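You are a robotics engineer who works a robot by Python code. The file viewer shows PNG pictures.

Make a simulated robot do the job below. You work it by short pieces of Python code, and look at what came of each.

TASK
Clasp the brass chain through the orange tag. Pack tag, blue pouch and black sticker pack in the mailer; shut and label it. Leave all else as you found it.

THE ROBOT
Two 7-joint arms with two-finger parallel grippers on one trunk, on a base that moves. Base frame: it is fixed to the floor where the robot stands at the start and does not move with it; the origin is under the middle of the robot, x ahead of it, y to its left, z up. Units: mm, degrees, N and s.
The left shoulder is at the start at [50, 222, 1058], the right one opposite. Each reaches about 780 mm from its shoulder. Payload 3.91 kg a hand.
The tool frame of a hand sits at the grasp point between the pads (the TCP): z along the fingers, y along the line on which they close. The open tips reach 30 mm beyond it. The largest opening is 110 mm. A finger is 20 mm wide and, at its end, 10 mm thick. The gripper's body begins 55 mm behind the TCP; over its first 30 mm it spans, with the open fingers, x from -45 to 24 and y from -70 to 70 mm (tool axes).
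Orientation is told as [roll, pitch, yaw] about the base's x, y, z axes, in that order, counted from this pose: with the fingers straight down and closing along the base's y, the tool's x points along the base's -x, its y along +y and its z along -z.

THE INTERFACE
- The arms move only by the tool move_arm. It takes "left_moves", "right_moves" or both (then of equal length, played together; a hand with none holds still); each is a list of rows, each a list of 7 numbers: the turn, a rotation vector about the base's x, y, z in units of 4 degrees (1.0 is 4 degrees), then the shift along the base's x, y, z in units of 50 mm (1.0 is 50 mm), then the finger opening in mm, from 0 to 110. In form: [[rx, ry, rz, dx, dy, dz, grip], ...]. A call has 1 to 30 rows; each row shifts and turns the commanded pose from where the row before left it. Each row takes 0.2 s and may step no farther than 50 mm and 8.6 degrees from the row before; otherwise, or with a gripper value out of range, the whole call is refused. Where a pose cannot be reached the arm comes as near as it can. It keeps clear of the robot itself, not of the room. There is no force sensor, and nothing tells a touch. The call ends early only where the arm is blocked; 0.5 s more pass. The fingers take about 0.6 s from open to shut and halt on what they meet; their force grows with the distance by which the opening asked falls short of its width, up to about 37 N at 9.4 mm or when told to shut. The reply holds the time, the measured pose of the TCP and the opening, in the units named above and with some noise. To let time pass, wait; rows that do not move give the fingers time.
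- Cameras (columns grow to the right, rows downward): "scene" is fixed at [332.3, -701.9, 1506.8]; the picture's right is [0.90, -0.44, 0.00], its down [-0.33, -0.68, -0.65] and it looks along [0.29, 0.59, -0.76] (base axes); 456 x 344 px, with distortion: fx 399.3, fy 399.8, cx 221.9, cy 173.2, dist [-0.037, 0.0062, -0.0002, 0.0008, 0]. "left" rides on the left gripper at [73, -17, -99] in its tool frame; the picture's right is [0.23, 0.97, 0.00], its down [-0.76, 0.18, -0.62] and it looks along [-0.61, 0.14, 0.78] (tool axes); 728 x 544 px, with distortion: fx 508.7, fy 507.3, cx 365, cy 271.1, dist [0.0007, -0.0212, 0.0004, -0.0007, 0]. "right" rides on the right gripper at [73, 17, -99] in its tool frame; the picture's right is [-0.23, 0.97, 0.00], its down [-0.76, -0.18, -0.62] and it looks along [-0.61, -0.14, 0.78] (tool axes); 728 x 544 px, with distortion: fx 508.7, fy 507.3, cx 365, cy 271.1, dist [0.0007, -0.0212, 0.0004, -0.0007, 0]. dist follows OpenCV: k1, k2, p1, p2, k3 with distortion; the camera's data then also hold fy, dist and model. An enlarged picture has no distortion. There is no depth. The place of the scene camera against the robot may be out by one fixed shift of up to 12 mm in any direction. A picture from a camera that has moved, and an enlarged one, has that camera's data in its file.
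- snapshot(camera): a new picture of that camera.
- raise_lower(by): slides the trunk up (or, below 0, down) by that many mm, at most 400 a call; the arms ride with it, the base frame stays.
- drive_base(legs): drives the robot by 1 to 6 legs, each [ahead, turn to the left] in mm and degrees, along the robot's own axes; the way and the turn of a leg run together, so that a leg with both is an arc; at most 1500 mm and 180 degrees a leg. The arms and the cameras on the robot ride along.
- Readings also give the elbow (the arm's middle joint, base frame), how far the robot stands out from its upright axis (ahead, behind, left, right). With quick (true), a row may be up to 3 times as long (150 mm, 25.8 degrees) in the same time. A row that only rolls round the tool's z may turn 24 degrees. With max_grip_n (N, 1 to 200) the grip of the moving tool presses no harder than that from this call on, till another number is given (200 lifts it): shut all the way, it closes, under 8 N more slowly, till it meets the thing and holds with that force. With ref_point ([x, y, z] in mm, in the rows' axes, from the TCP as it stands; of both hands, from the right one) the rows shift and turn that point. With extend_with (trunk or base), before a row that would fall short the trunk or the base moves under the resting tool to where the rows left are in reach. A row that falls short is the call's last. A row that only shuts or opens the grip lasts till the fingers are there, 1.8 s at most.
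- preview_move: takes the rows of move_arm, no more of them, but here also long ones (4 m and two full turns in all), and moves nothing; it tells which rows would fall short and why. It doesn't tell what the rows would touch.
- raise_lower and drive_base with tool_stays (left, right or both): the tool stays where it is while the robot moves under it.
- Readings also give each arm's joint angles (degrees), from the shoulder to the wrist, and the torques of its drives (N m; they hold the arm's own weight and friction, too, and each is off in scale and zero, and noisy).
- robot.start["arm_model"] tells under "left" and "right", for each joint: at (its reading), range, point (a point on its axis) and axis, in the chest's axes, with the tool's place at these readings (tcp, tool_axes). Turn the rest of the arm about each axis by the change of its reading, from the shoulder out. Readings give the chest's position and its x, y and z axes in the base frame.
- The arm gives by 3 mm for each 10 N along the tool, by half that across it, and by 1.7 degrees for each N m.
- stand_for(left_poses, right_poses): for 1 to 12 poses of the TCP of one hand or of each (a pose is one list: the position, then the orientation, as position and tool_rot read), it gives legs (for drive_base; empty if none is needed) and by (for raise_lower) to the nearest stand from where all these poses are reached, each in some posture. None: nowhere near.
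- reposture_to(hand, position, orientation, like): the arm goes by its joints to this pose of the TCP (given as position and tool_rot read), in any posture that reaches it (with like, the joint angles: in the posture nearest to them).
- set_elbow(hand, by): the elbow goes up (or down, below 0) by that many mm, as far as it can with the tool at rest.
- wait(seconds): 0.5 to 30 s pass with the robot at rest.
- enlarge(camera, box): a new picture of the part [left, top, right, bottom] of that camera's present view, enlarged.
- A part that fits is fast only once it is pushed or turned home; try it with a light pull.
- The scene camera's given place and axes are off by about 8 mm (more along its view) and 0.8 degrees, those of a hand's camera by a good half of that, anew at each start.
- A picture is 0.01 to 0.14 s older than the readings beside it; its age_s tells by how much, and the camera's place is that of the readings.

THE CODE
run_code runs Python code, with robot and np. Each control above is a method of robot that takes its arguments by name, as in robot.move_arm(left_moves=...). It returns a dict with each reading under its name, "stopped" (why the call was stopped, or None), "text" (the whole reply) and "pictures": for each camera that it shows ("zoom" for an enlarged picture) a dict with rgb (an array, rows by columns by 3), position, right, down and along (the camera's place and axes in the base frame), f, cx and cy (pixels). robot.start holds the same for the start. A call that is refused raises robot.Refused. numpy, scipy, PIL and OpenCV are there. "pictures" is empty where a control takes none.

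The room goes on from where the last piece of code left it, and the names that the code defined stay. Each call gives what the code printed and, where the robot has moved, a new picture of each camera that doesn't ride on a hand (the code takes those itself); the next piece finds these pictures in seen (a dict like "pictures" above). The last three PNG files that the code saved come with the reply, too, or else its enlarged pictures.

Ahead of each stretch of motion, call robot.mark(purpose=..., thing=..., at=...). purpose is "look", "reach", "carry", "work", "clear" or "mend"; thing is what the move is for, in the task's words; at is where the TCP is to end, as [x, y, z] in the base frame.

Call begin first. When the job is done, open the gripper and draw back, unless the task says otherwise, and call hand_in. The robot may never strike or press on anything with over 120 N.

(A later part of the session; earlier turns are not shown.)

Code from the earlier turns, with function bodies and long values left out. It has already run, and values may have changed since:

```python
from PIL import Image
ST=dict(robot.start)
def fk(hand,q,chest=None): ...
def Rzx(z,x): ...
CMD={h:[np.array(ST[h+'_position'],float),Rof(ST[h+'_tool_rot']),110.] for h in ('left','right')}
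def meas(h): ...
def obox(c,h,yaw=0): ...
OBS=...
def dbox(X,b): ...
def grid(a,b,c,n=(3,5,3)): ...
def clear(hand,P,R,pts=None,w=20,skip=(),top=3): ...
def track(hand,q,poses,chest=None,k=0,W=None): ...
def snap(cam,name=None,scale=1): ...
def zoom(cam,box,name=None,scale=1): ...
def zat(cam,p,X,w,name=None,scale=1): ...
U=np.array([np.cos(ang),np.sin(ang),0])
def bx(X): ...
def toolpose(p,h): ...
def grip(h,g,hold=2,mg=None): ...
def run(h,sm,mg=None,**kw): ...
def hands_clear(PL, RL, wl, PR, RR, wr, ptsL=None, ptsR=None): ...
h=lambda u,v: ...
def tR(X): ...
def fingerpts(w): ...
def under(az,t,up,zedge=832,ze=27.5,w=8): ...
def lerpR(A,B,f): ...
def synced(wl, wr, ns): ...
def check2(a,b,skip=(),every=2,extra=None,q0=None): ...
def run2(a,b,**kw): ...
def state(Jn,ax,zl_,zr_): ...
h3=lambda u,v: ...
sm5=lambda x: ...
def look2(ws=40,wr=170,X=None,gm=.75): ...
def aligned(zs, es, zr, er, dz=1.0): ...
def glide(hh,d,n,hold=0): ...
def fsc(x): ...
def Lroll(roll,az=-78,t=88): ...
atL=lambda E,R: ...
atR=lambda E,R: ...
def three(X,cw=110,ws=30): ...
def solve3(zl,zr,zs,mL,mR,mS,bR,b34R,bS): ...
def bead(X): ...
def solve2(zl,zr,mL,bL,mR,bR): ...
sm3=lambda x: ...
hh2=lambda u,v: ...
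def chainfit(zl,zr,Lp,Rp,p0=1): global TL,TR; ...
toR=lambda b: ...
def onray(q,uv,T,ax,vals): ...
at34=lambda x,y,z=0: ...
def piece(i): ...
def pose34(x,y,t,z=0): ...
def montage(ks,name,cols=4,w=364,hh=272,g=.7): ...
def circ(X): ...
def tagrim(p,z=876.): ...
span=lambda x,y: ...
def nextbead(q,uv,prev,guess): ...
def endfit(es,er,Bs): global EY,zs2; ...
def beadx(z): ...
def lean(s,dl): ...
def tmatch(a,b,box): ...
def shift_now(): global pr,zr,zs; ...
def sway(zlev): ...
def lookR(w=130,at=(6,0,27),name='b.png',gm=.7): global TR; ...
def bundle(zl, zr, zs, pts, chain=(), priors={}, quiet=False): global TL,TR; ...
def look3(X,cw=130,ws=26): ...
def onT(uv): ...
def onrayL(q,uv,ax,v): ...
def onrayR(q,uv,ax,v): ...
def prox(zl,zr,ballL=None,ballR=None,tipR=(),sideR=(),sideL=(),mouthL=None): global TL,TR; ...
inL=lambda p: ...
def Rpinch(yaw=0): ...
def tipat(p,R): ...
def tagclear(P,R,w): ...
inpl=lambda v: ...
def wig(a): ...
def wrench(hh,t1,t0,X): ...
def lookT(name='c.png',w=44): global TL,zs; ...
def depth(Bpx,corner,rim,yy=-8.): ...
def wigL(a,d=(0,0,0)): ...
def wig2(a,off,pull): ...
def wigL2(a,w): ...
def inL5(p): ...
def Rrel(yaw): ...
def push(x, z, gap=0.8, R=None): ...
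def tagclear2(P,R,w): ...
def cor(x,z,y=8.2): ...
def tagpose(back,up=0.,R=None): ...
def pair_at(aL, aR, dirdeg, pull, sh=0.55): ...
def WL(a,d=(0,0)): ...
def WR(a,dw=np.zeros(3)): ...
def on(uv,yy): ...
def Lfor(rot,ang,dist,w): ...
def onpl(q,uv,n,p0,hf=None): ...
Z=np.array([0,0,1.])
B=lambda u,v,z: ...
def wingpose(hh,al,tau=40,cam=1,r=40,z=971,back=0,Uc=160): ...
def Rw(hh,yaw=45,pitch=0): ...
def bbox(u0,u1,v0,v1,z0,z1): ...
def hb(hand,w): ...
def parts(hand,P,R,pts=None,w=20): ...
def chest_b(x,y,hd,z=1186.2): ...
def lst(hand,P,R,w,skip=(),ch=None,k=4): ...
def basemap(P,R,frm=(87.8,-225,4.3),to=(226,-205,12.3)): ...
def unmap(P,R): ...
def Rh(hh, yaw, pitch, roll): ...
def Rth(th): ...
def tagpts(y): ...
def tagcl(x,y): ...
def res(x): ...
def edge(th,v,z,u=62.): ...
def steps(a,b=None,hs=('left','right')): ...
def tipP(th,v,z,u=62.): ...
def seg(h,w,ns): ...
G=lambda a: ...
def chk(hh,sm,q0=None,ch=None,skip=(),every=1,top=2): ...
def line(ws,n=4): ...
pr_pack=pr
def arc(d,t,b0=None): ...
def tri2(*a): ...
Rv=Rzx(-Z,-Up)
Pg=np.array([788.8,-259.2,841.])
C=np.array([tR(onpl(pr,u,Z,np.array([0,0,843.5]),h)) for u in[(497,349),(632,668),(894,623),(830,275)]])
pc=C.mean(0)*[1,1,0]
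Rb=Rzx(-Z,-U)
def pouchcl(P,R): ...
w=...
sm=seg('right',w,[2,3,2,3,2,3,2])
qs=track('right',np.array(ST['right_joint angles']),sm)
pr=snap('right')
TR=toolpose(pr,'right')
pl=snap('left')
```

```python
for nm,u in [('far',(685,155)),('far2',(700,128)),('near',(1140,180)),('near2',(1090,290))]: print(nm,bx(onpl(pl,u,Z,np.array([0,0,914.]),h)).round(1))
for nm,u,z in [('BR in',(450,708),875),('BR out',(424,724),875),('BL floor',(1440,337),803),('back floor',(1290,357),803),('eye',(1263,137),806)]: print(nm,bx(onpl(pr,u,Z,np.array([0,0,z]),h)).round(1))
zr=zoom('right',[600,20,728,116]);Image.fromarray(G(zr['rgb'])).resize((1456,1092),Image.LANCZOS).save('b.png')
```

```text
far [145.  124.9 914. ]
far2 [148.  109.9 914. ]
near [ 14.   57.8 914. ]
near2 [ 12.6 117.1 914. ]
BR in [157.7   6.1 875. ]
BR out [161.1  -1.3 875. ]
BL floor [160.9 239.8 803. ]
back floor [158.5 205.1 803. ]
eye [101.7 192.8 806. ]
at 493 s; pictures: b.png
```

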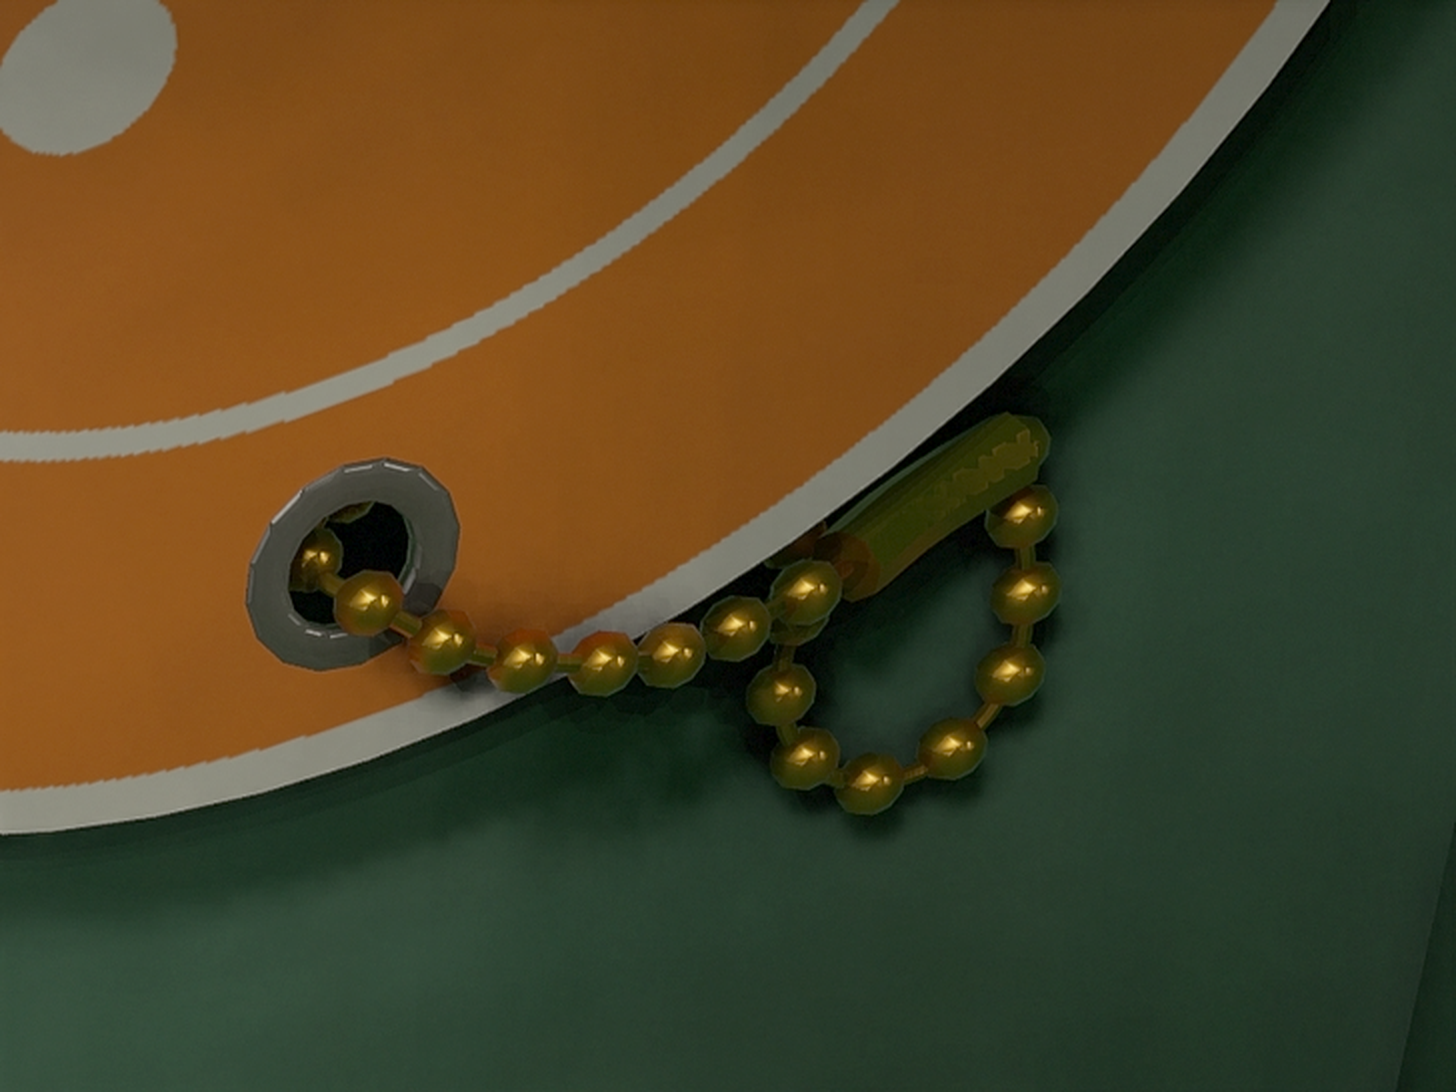

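```python
w=[(B(83.5,86,880),Rb,70.),(B(84.5,86,843.2),Rb,70.)]
sm=seg('right',w,[2,3]);qe=chk('right',[(x[0],x[1],104.) for x in sm],skip=('table','pouch'),top=3)
robot.mark(purpose='carry',thing='blue pouch',at=[float(v) for v in sm[-1][0]])
tq=np.array(ST['right_joint torques'])
run('right',sm)
print(bx(meas('right')[0]))
pl=snap('left');Image.fromarray(G(pl['rgb'])).resize((1456,1088),Image.LANCZOS).save('a.png')
pr=snap('right');TR=toolpose(pr,'right');Image.fromarray(G(pr['rgb'])).resize((1456,1088),Image.LANCZOS).save('b.png')
```

```text
0 [ 83.  85. 908.] [ 70.  34. -86. 118.  72. -91.  89.] [ 586. -508. 1097.] [(12, 'tipB', 'sideR'), (15, 'back', 'lid'), (17, 'back', 'flap')] 
1 [ 83.  86. 883.] [ 67.  34. -88. 115.  68. -89.  88.] [ 582. -506. 1086.] [(9, 'finB', 'sideR'), (13, 'tipB', 'sideR'), (15, 'back', 'lid')] 
2 [ 84.  86. 865.] [ 66.  33. -89. 114.  66. -87.  88.] [ 580. -505. 1079.] [(9, 'finB', 'sideR'), (13, 'tipB', 'sideR'), (14, 'back', 'lid')] 
3 [ 84.  86. 850.] [ 64.  33. -90. 112.  65. -85.  87.] [ 577. -504. 1072.] [(9, 'finB', 'sideR'), (13, 'tipB', 'sideR'), (14, 'back', 'lid')] 
4 [ 85.  86. 843.] [ 64.  33. -91. 112.  64. -85.  87.] [ 576. -504. 1069.] [(9, 'finB', 'sideR'), (13, 'back', 'lid'), (13, 'tipB', 'sideR')] 
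t 494.7
right p [ 579.  -218.6  844.5] err [-2.3 -1.1  1.3] rerr [0.1 0.  0.4] w 89.4 q [63.8, 33.3, -90.9, 112.2, 63.9, -84.2, 86.5] elb [577.4, -506.6, 1068.6]
[ 82.1  85.1 844.5]
at 495 s; pictures: scene, a.png, b.png
```

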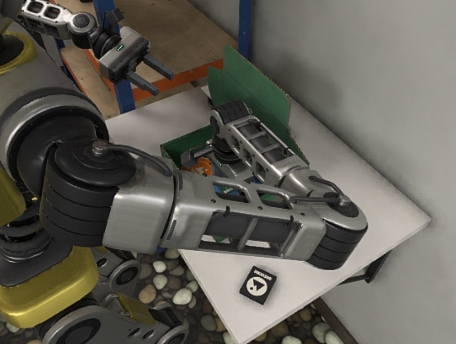

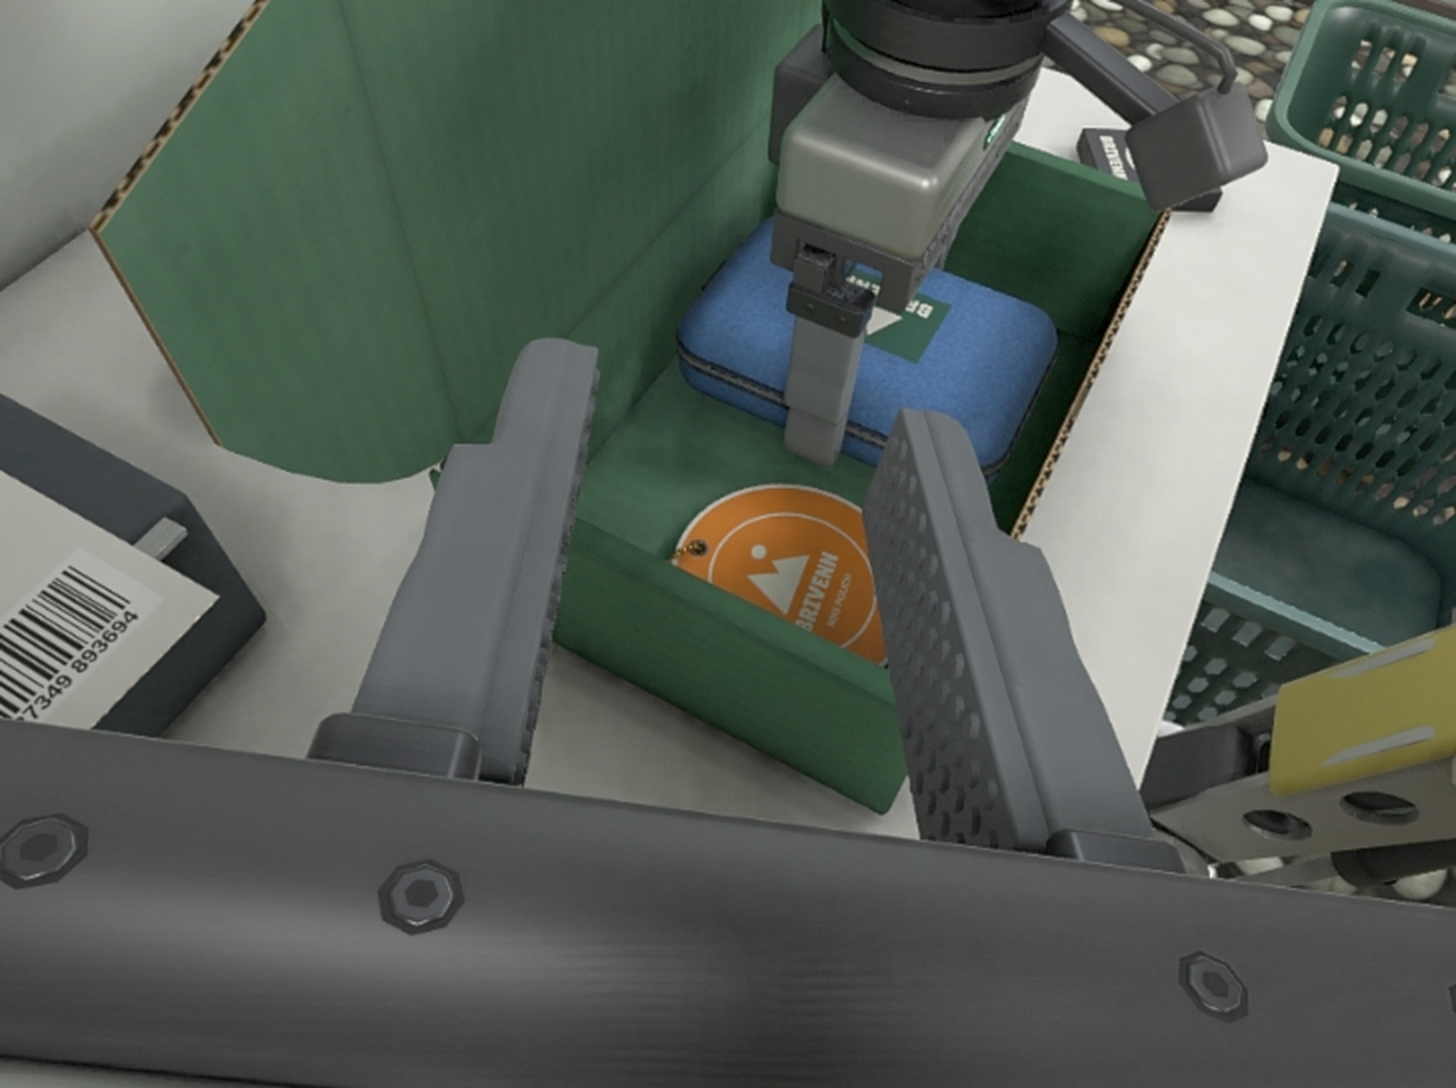

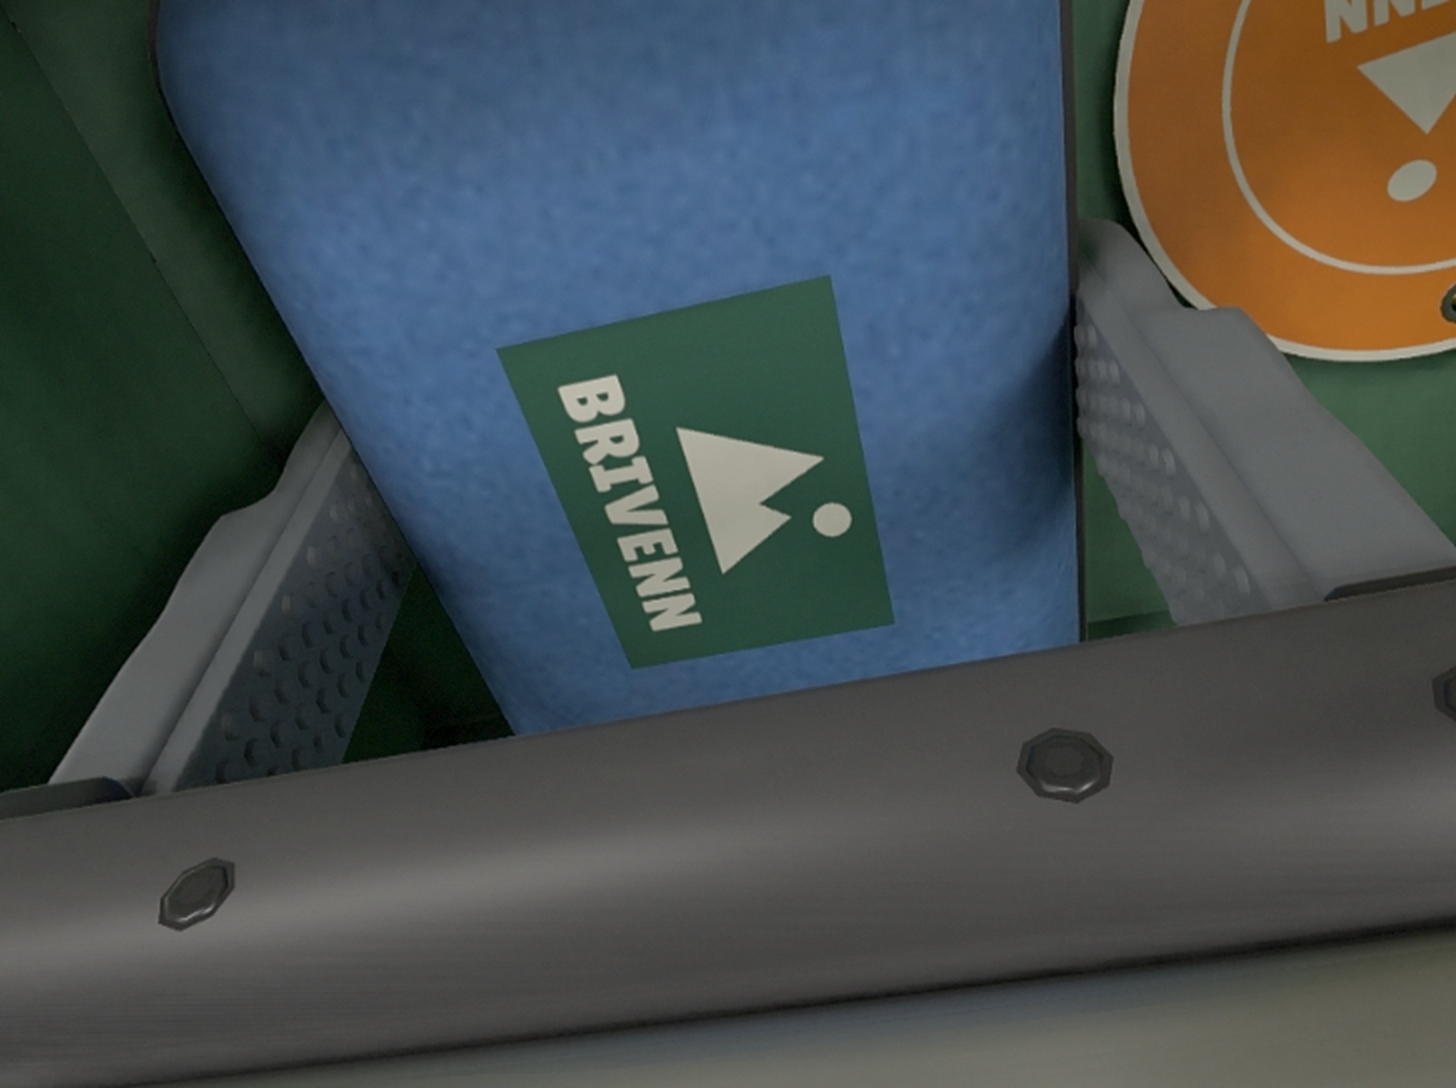

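```python
zl=zat('left',pl,B(82,90,835),230);Image.fromarray(np.uint8(255*(zl['rgb']/255.)**.55)).resize((1456,1088),Image.LANCZOS).save('a.png')
for nm,u in [('far',(677,336)),('far2',(690,305)),('far3',(722,265)),('near',(1057,350)),('near2',(1005,462))]: print(nm,bx(onpl(pl,u,Z,np.array([0,0,835.]),h)).round(1))
for nm,u in [('back floor',(600,446)),('back floor',(668,365))]: print(nm,bx(onpl(pl,u,Z,np.array([0,0,803.]),h)).round(1))
for nm,u in [('front rim in',(1164,208)),('front rim in',(1012,533))]: print(nm,bx(onpl(pl,u,Z,np.array([0,0,875.]),h)).round(1))
```

```text
far [146.4 127.3 835. ]
far2 [150.5 110.  835. ]
far3 [150.8  83.2 835. ]
near [ 16.3  57.9 835. ]
near2 [ 14.9 121.1 835. ]
back floor [158.2 167.  803. ]
back floor [157.2 116.  803. ]
front rim in [  2.8   9.1 875. ]
front rim in [  2.7 180.7 875. ]
at 495 s; pictures: a.png
```

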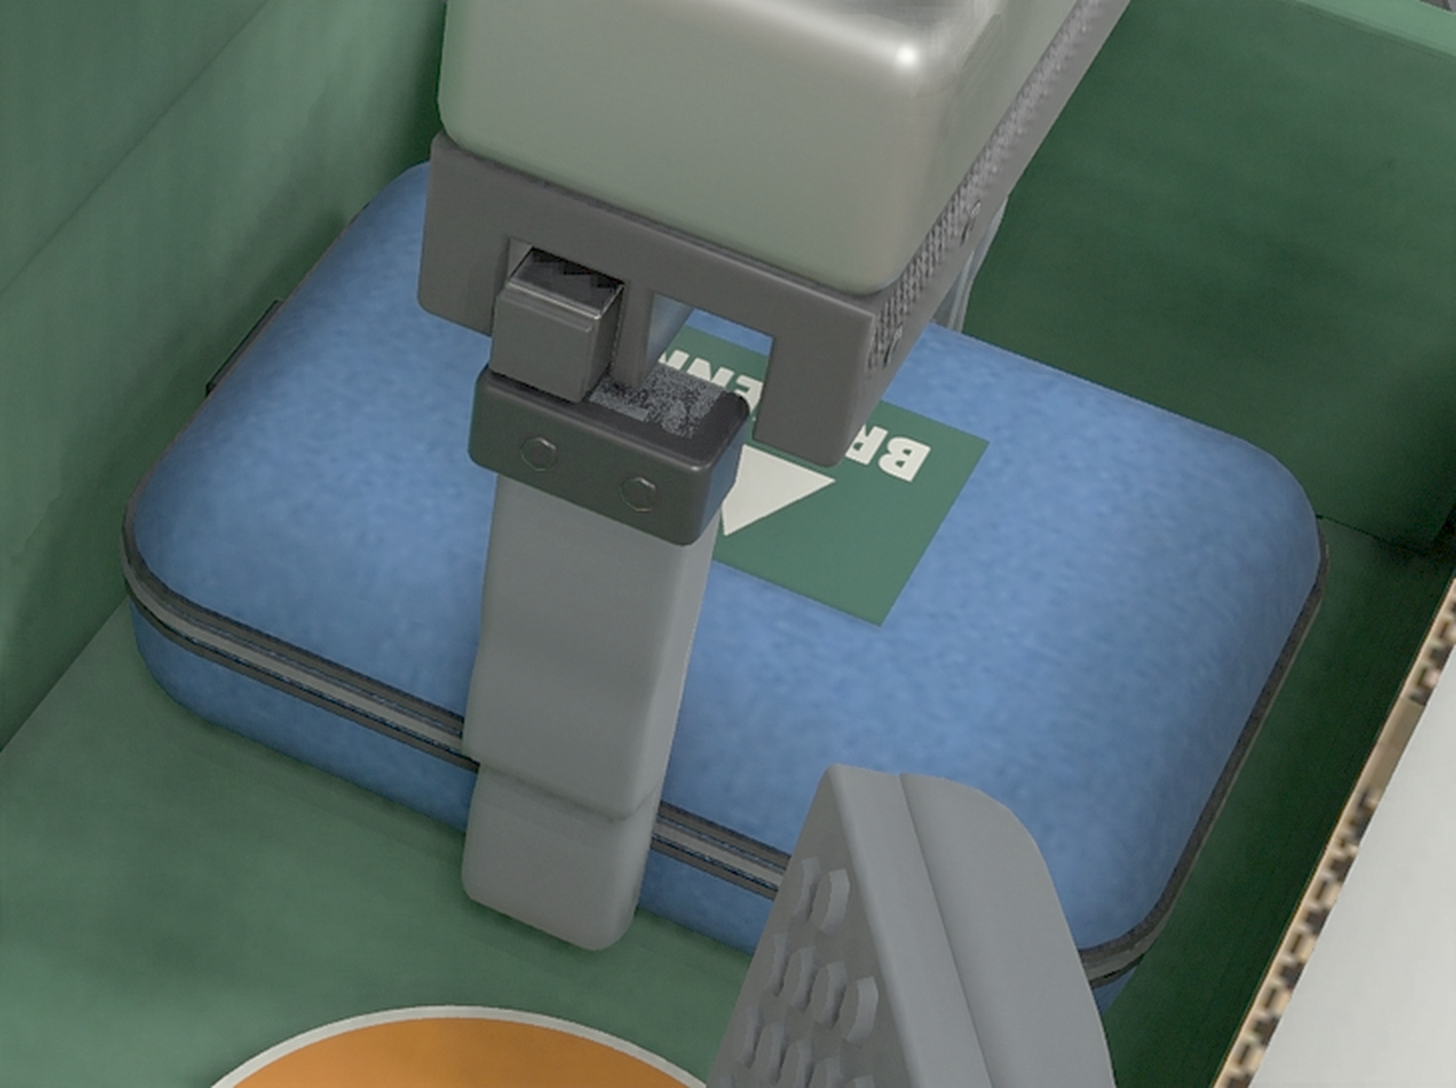

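```python
Xa,e=tri2((pl,h(1082,128)),(pr_pack,h(1208,205)));print(Xa,e)
zt=Xa[2]
A_=onpl(pr_pack,(1208,205),Z,Xa,h);B_=onpl(pr_pack,(1418,36),Z,Xa,h);C_=onpl(pr_pack,(1050,0),Z,Xa,h)
D_=onpl(pl,(1196,131),Z,Xa,h);E_=onpl(pl,(1222,193),Z,Xa,h);print(A_,B_,C_,D_,E_,np.linalg.norm(A_-B_),np.linalg.norm(A_-D_),np.linalg.norm(D_-E_))
ck=(A_+E_+B_+D_)/4;ax=(A_-D_)+(B_-E_);yk=np.degrees(np.arctan2(ax[1],ax[0]));print(ck,yk,np.degrees(np.arctan2(*(A_-B_)[1::-1])))
OBS['pouch']=bbox(15,153,40,131,803,847);OBS['pack']=obox([ck[0],ck[1],805.5],[30,25,5.5],yk)
Rk=Rzx(-Z,-np.array([np.cos(np.radians(yk)),np.sin(np.radians(yk)),0]))
P0,R0,_=CMD['right']
w=[(P0,R0,104.),(B(78,86,925),Rb,104.),(B(40,-30,935),lerpR(Rb,Rk,.5),90.),(np.array([ck[0],ck[1],885]),Rk,76.)]
sm=seg('right',w,[2,3,3,4]);steps(sm,None,('right',));qe=chk('right',sm,skip=('table',),top=3)
```

```text
[ 574.6 -434.5  809.6] [0.4, 0.4]
[ 574.2 -434.6  809.6] [ 546.3 -394.2  809.6] [ 524.2 -468.7  809.6] [ 526.4 -470.3  809.6] [ 498.2 -429.   809.6] 49.109916466503954 59.75715890619752 50.001276086158384
[ 536.3 -432.   809.6] 36.3286189673425 -55.34298007936959
right 12 rows, max turn 5.5 max step 44.5
0 [ 85.  86. 843.] [ 64.  33. -91. 112.  64. -84.  87.] [ 577. -504. 1070.] [(-6, 'finB', 'pouch'), (-6, 'tipB', 'pouch'), (-5, 'finA', 'pouch')] 
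1 [ 84.  86. 847.] [ 64.  33. -91. 112.  64. -85.  87.] [ 577. -504. 1072.] [(3, 'finB', 'pouch'), (3, 'tipB', 'pouch'), (4, 'finA', 'pouch')] 
2 [ 83.  86. 865.] [ 66.  33. -89. 114.  66. -87.  88.] [ 580. -505. 1079.] [(6, 'tipB', 'pouch'), (7, 'tipA', 'pouch'), (8, 'finA', 'pouch')] 
3 [ 80.  86. 894.] [ 68.  34. -87. 117.  70. -90.  89.] [ 584. -506. 1092.] [(11, 'finB', 'sideR'), (13, 'tipB', 'sideR'), (18, 'back', 'lid')] 
4 [ 76.  79. 919.] [ 71.  36. -85. 120.  73. -92.  90.] [ 585. -514. 1103.] [(15, 'tipB', 'sideR'), (22, 'back', 'flap'), (22, 'back', 'lid')] 
5 [ 65.  45. 929.] [ 71.  43. -85. 126.  75. -92.  84.] [ 572. -549. 1113.] [(24, 'tipB', 'sideR'), (31, 'back', 'flap'), (31, 'back', 'lid')] 
6 [ 51.   3. 932.] [ 71.  53. -85. 133.  75. -91.  75.] [ 547. -592. 1124.] [(38, 'tipA', 'front'), (43, 'back', 'wingR'), (43, 'back', 'wingR2')] 
7 [ 40. -33. 930.] [ 70.  62. -85. 137.  75. -88.  66.] [ 518. -627. 1134.] [(25, 'tipA', 'sideR'), (27, 'tipA', 'front'), (42, 'finA', 'sideR')] 
8 [ 33. -61. 918.] [ 68.  69. -87. 139.  72. -85.  57.] [ 491. -651. 1140.] [(14, 'tipA', 'sideR'), (19, 'tipA', 'front'), (30, 'finA', 'sideR')] 
9 [ 27. -86. 905.] [ 66.  75. -88. 139.  70. -81.  48.] [ 466. -668. 1147.] [(30, 'tipA', 'sideR'), (31, 'finA', 'sideR'), (34, 'finA', 'front')] 
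10 [  20. -111.  891.] [ 64.  80. -90. 139.  67. -77.  39.] [ 441. -682. 1155.] [(50, 'tipB', 'pack'), (54, 'tipA', 'pack'), (57, 'finA', 'sideR')] 
11 [  18. -123.  885.] [ 63.  83. -91. 138.  67. -75.  35.] [ 431. -687. 1159.] [(46, 'tipA', 'pack'), (46, 'tipB', 'pack'), (62, 'finA', 'pack')]
at 495 s; pictures: none, as the robot has not moved
```

```python
robot.mark(purpose='clear',thing='blue pouch',at=[float(v) for v in B(78,86,925)])
w=[(B(79,86,928),Rb,104.),(B(40,-35,940),lerpR(Rb,Rk,.5),90.),(np.array([ck[0],ck[1]+1,890]),Rk,76.),(np.array([ck[0]+.8,ck[1]+1.8,831.5]),Rk,76.)]
CMD['right'][2]=104.
sm=[(P0,R0,104.)]+seg('right',w,[3,3,4,3]);qe=chk('right',sm,skip=('table',),top=1,every=2)
r=run('right',sm[:5]) if False else None
robot.mark(purpose='reach',thing='black sticker pack',at=[float(v) for v in sm[-1][0]])
run('right',sm)
pr=snap('right');TR=toolpose(pr,'right');Image.fromarray(G(pr['rgb'])).resize((1456,1088),Image.LANCZOS).save('b.png')
pl=snap('left');Image.fromarray(G(pl['rgb'])).resize((1456,1088),Image.LANCZOS).save('a.png');print(TR[0])
```

```text
0 [ 85.  86. 843.] [ 64.  33. -91. 112.  64. -84.  87.] [ 577. -504. 1070.] [(6, 'finB', 'pouch')] 
2 [ 81.  86. 891.] [ 68.  34. -87. 116.  70. -89.  89.] [ 584. -506. 1090.] [(9, 'finB', 'sideR')] 
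4 [ 68.  52. 931.] [ 72.  41. -84. 125.  75. -93.  85.] [ 576. -542. 1113.] [(26, 'tipB', 'sideR')] 
6 [ 41. -32. 937.] [ 71.  61. -84. 137.  76. -89.  67.] [ 520. -626. 1136.] [(32, 'tipA', 'sideR')] 
8 [ 28. -82. 913.] [ 67.  74. -87. 139.  71. -82.  50.] [ 469. -666. 1147.] [(29, 'tipA', 'sideR')] 
10 [  19. -119.  882.] [ 63.  81. -91. 138.  66. -75.  36.] [ 435. -685. 1156.] [(43, 'tipB', 'pack')] 
12 [  19. -121.  841.] [ 58.  79. -95. 133.  59. -69.  37.] [ 444. -680. 1143.] [(12, 'tipB', 'pack')] 
13 [  19. -121.  832.] [ 57.  78. -95. 132.  58. -68.  37.] [ 446. -678. 1139.] [(12, 'tipB', 'pack')] 
t 498.1
right p [ 532.6 -430.6  831.4] err [-4.5 -0.4 -0.1] rerr [0.2 0.1 0.5] w 76.1 q [54.9, 78.1, -93.5, 132.4, 57.5, -68.1, 36.7] elb [440.7, -678.5, 1140.0]
[ 535.2 -432.   832.7]
at 498 s; pictures: scene, b.png, a.png
```

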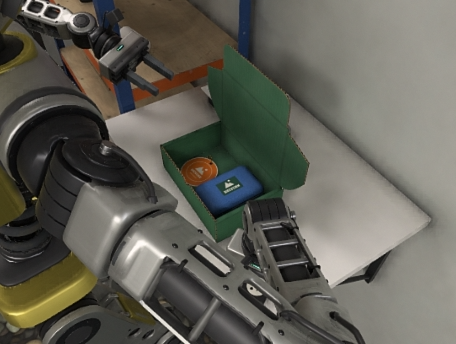

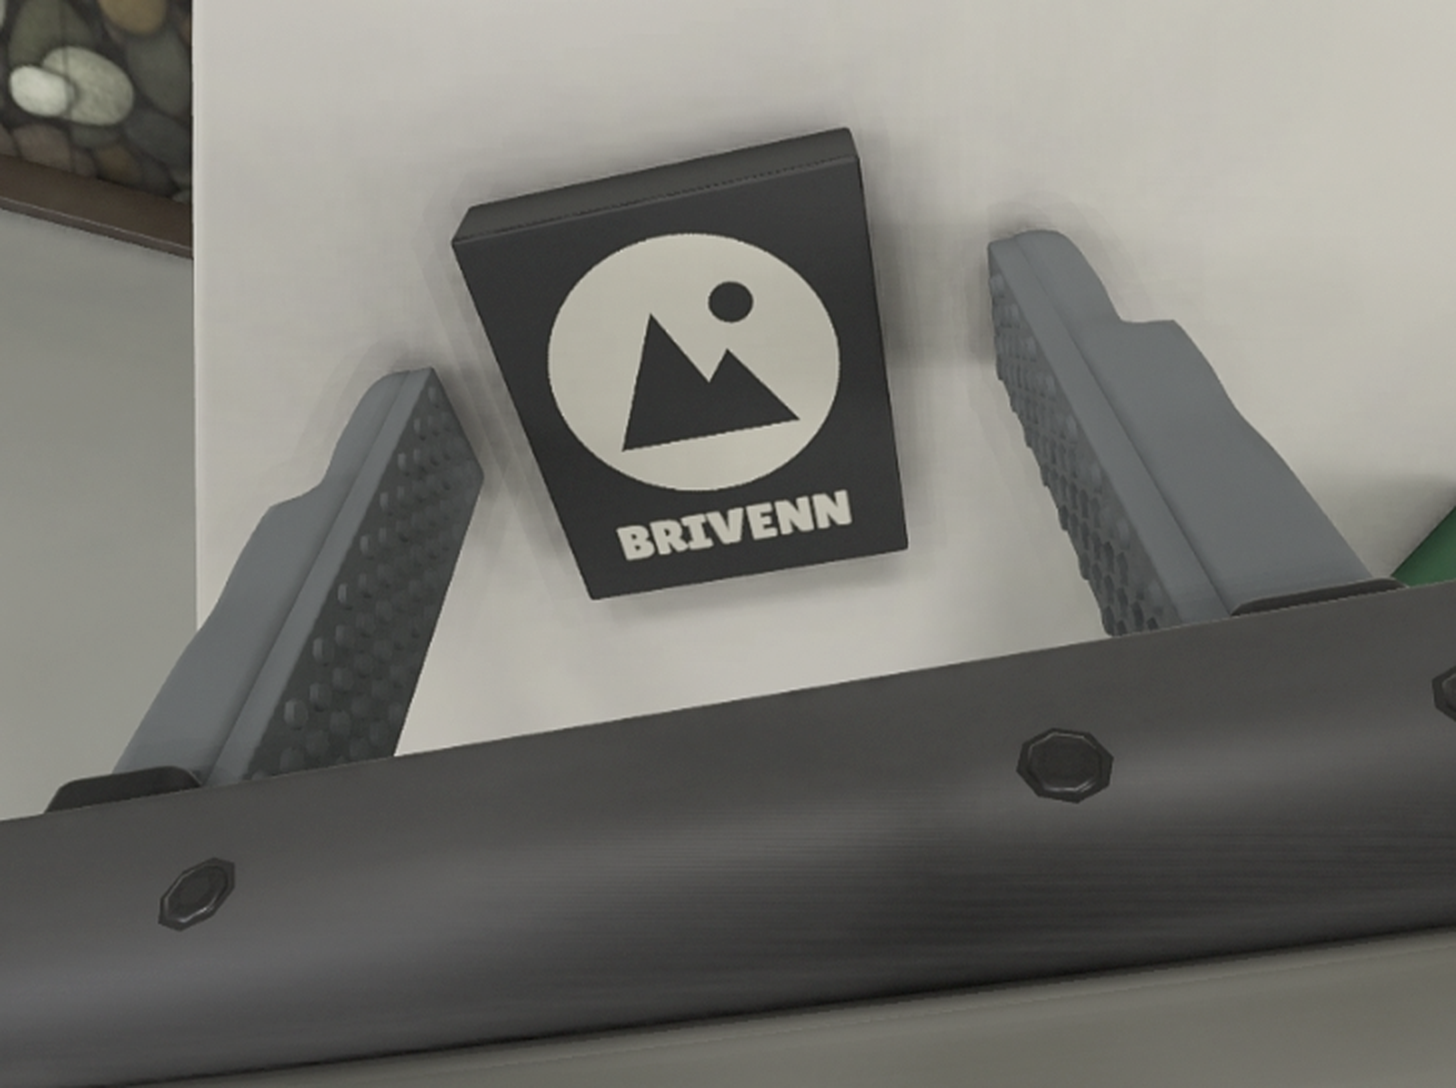

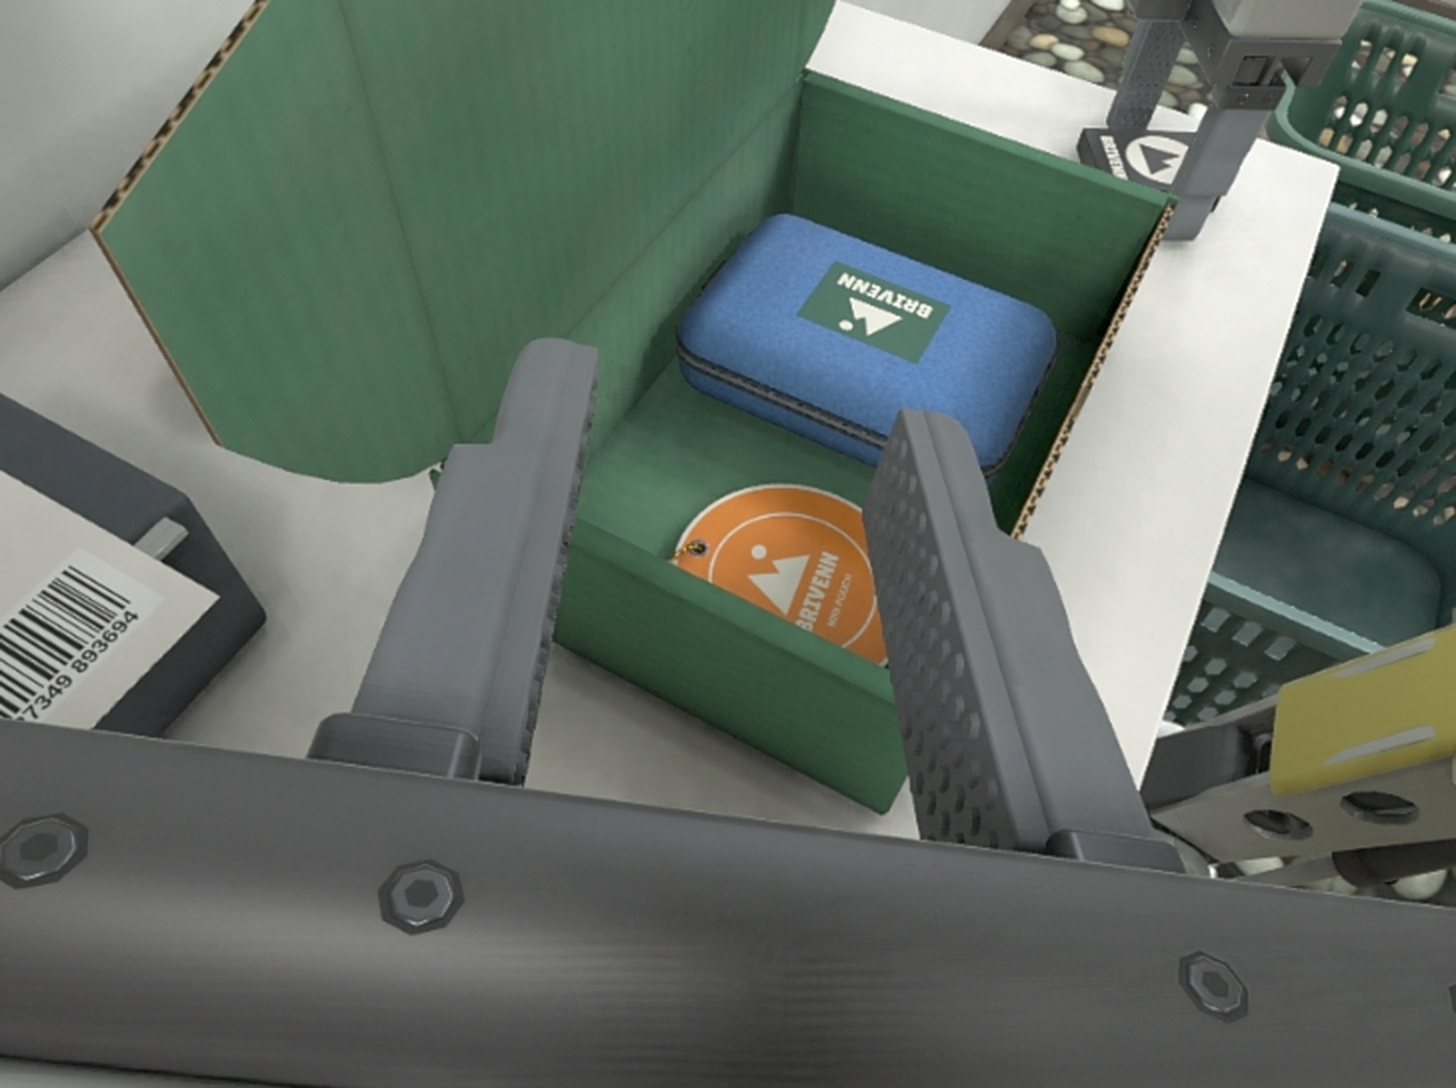

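```python
C=np.array([tR(onpl(pr,u,Z,np.array([0,0,809.6]),h)) for u in[(453,243),(858,157),(907,548),(591,600)]]);print(C.round(1),C.mean(0).round(1))
P0,R0,_=CMD['right']
robot.mark(purpose='reach',thing='black sticker pack',at=[float(v) for v in P0])
grip('right',35,hold=0,mg=14)
assert 44<ST['right_width']<52
w=[(P0+[2,6,60],Rk,35.),(B(36,-45,940),lerpR(Rb,Rk,.6),35.),(B(76,75,925),Rb,35.),(B(80,88,898),Rb,35.),(B(81,88,878.2),Rb,35.)]
sm=seg('right',w,[2,2,4,1,2]);steps(sm,None,('right',));qe=chk('right',[(x[0],x[1],50) for x in sm],skip=('table','pack'),top=2)
def packcl(P,R):
    X=(grid((-1,1),(-1,1),(-1,1),(5,5,2))*[30,25,5]+[0,0,27.5])@R.T+P
    return min((round(float(dbox(X,b_).min())),k) for k,b_ in OBS.items() if k not in('pack',))
print([packcl(x[0],x[1]) for x in sm])
```

```text
[[ 28.3 -26.5  23. ]
 [ 27.   23.9  23.1]
 [-33.6  22.   23.2]
 [-32.4 -28.7  23.1]] [-2.7 -2.3 23.1]
right asked 35 reads 49.3 t 500.6 None
right 11 rows, max turn 6.7 max step 44.4
0 [  19. -119.  850.] [ 57.  79. -92. 134.  61. -71.  36.] [ 442. -680. 1144.] [(51, 'body', 'sideR'), (53, 'body', 'front')] 
1 [  22. -112.  882.] [ 61.  80. -89. 137.  66. -76.  37.] [ 442. -681. 1151.] [(69, 'finA', 'sideR'), (71, 'body', 'sideR')] 
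2 [ 27. -87. 911.] [ 65.  75. -85. 139.  71. -82.  46.] [ 463. -669. 1147.] [(48, 'tipA', 'sideR'), (49, 'finA', 'sideR')] 
3 [ 36. -49. 933.] [ 68.  66. -83. 138.  75. -88.  60.] [ 501. -642. 1137.] [(29, 'tipA', 'sideR'), (35, 'tipA', 'front')] 
4 [ 46. -15. 936.] [ 69.  57. -82. 135.  75. -91.  70.] [ 532. -610. 1126.] [(31, 'tipA', 'sideR'), (40, 'tipA', 'front')] 
5 [ 57.  18. 932.] [ 69.  49. -82. 130.  74. -93.  78.] [ 555. -576. 1115.] [(27, 'tipB', 'sideR'), (37, 'back', 'wingR')] 
6 [ 68.  51. 928.] [ 69.  41. -83. 125.  74. -94.  85.] [ 572. -542. 1106.] [(23, 'tipB', 'sideR'), (28, 'back', 'flap')] 
7 [ 76.  77. 914.] [ 68.  36. -84. 120.  72. -93.  89.] [ 581. -516. 1095.] [(22, 'back', 'flap'), (22, 'back', 'lid')] 
8 [ 80.  87. 896.] [ 67.  34. -85. 117.  69. -91.  89.] [ 581. -506. 1086.] [(18, 'back', 'lid'), (19, 'tipA', 'pouch')] 
9 [ 81.  88. 883.] [ 66.  33. -86. 116.  67. -90.  88.] [ 580. -504. 1080.] [(6, 'tipA', 'pouch'), (6, 'tipB', 'pouch')] 
10 [ 81.  88. 878.] [ 65.  33. -87. 115.  67. -90.  88.] [ 579. -504. 1078.] [(1, 'tipA', 'pouch'), (1, 'tipB', 'pouch')] 
[(17, 'table'), (49, 'table'), (50, 'sideR'), (29, 'sideR'), (29, 'sideR'), (25, 'sideR'), (26, 'sideR'), (35, 'pouch'), (16, 'pouch'), (4, 'pouch'), (-1, 'pouch')]
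at 501 s; pictures: scene
```

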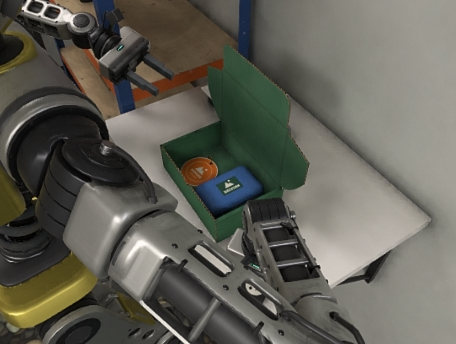

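```python
robot.mark(purpose='carry',thing='black sticker pack',at=[float(v) for v in sm[-1][0]])
run('right',sm)
pr=snap('right');TR=toolpose(pr,'right');Image.fromarray(G(pr['rgb'])).resize((1456,1088),Image.LANCZOS).save('b.png')
pl=snap('left');zl=zat('left',pl,B(82,90,855),200);Image.fromarray(G(zl['rgb'])).resize((1456,1088),Image.LANCZOS).save('a.png');print(bx(TR[0]),bx(meas('right')[0]))
```

```text
t 503.8
right p [ 574.1 -217.2  878.2] err [-3.5 -1.3  0. ] rerr [ 0.  -0.2  0.3] w 49.3 q [67.2, 33.8, -89.0, 116.3, 67.7, -87.9, 89.1] elb [579.5, -506.3, 1085.6]
[ 78.2  85.3 878.8] [ 77.4  87.  878.2]
at 504 s; pictures: scene, b.png, a.png
```

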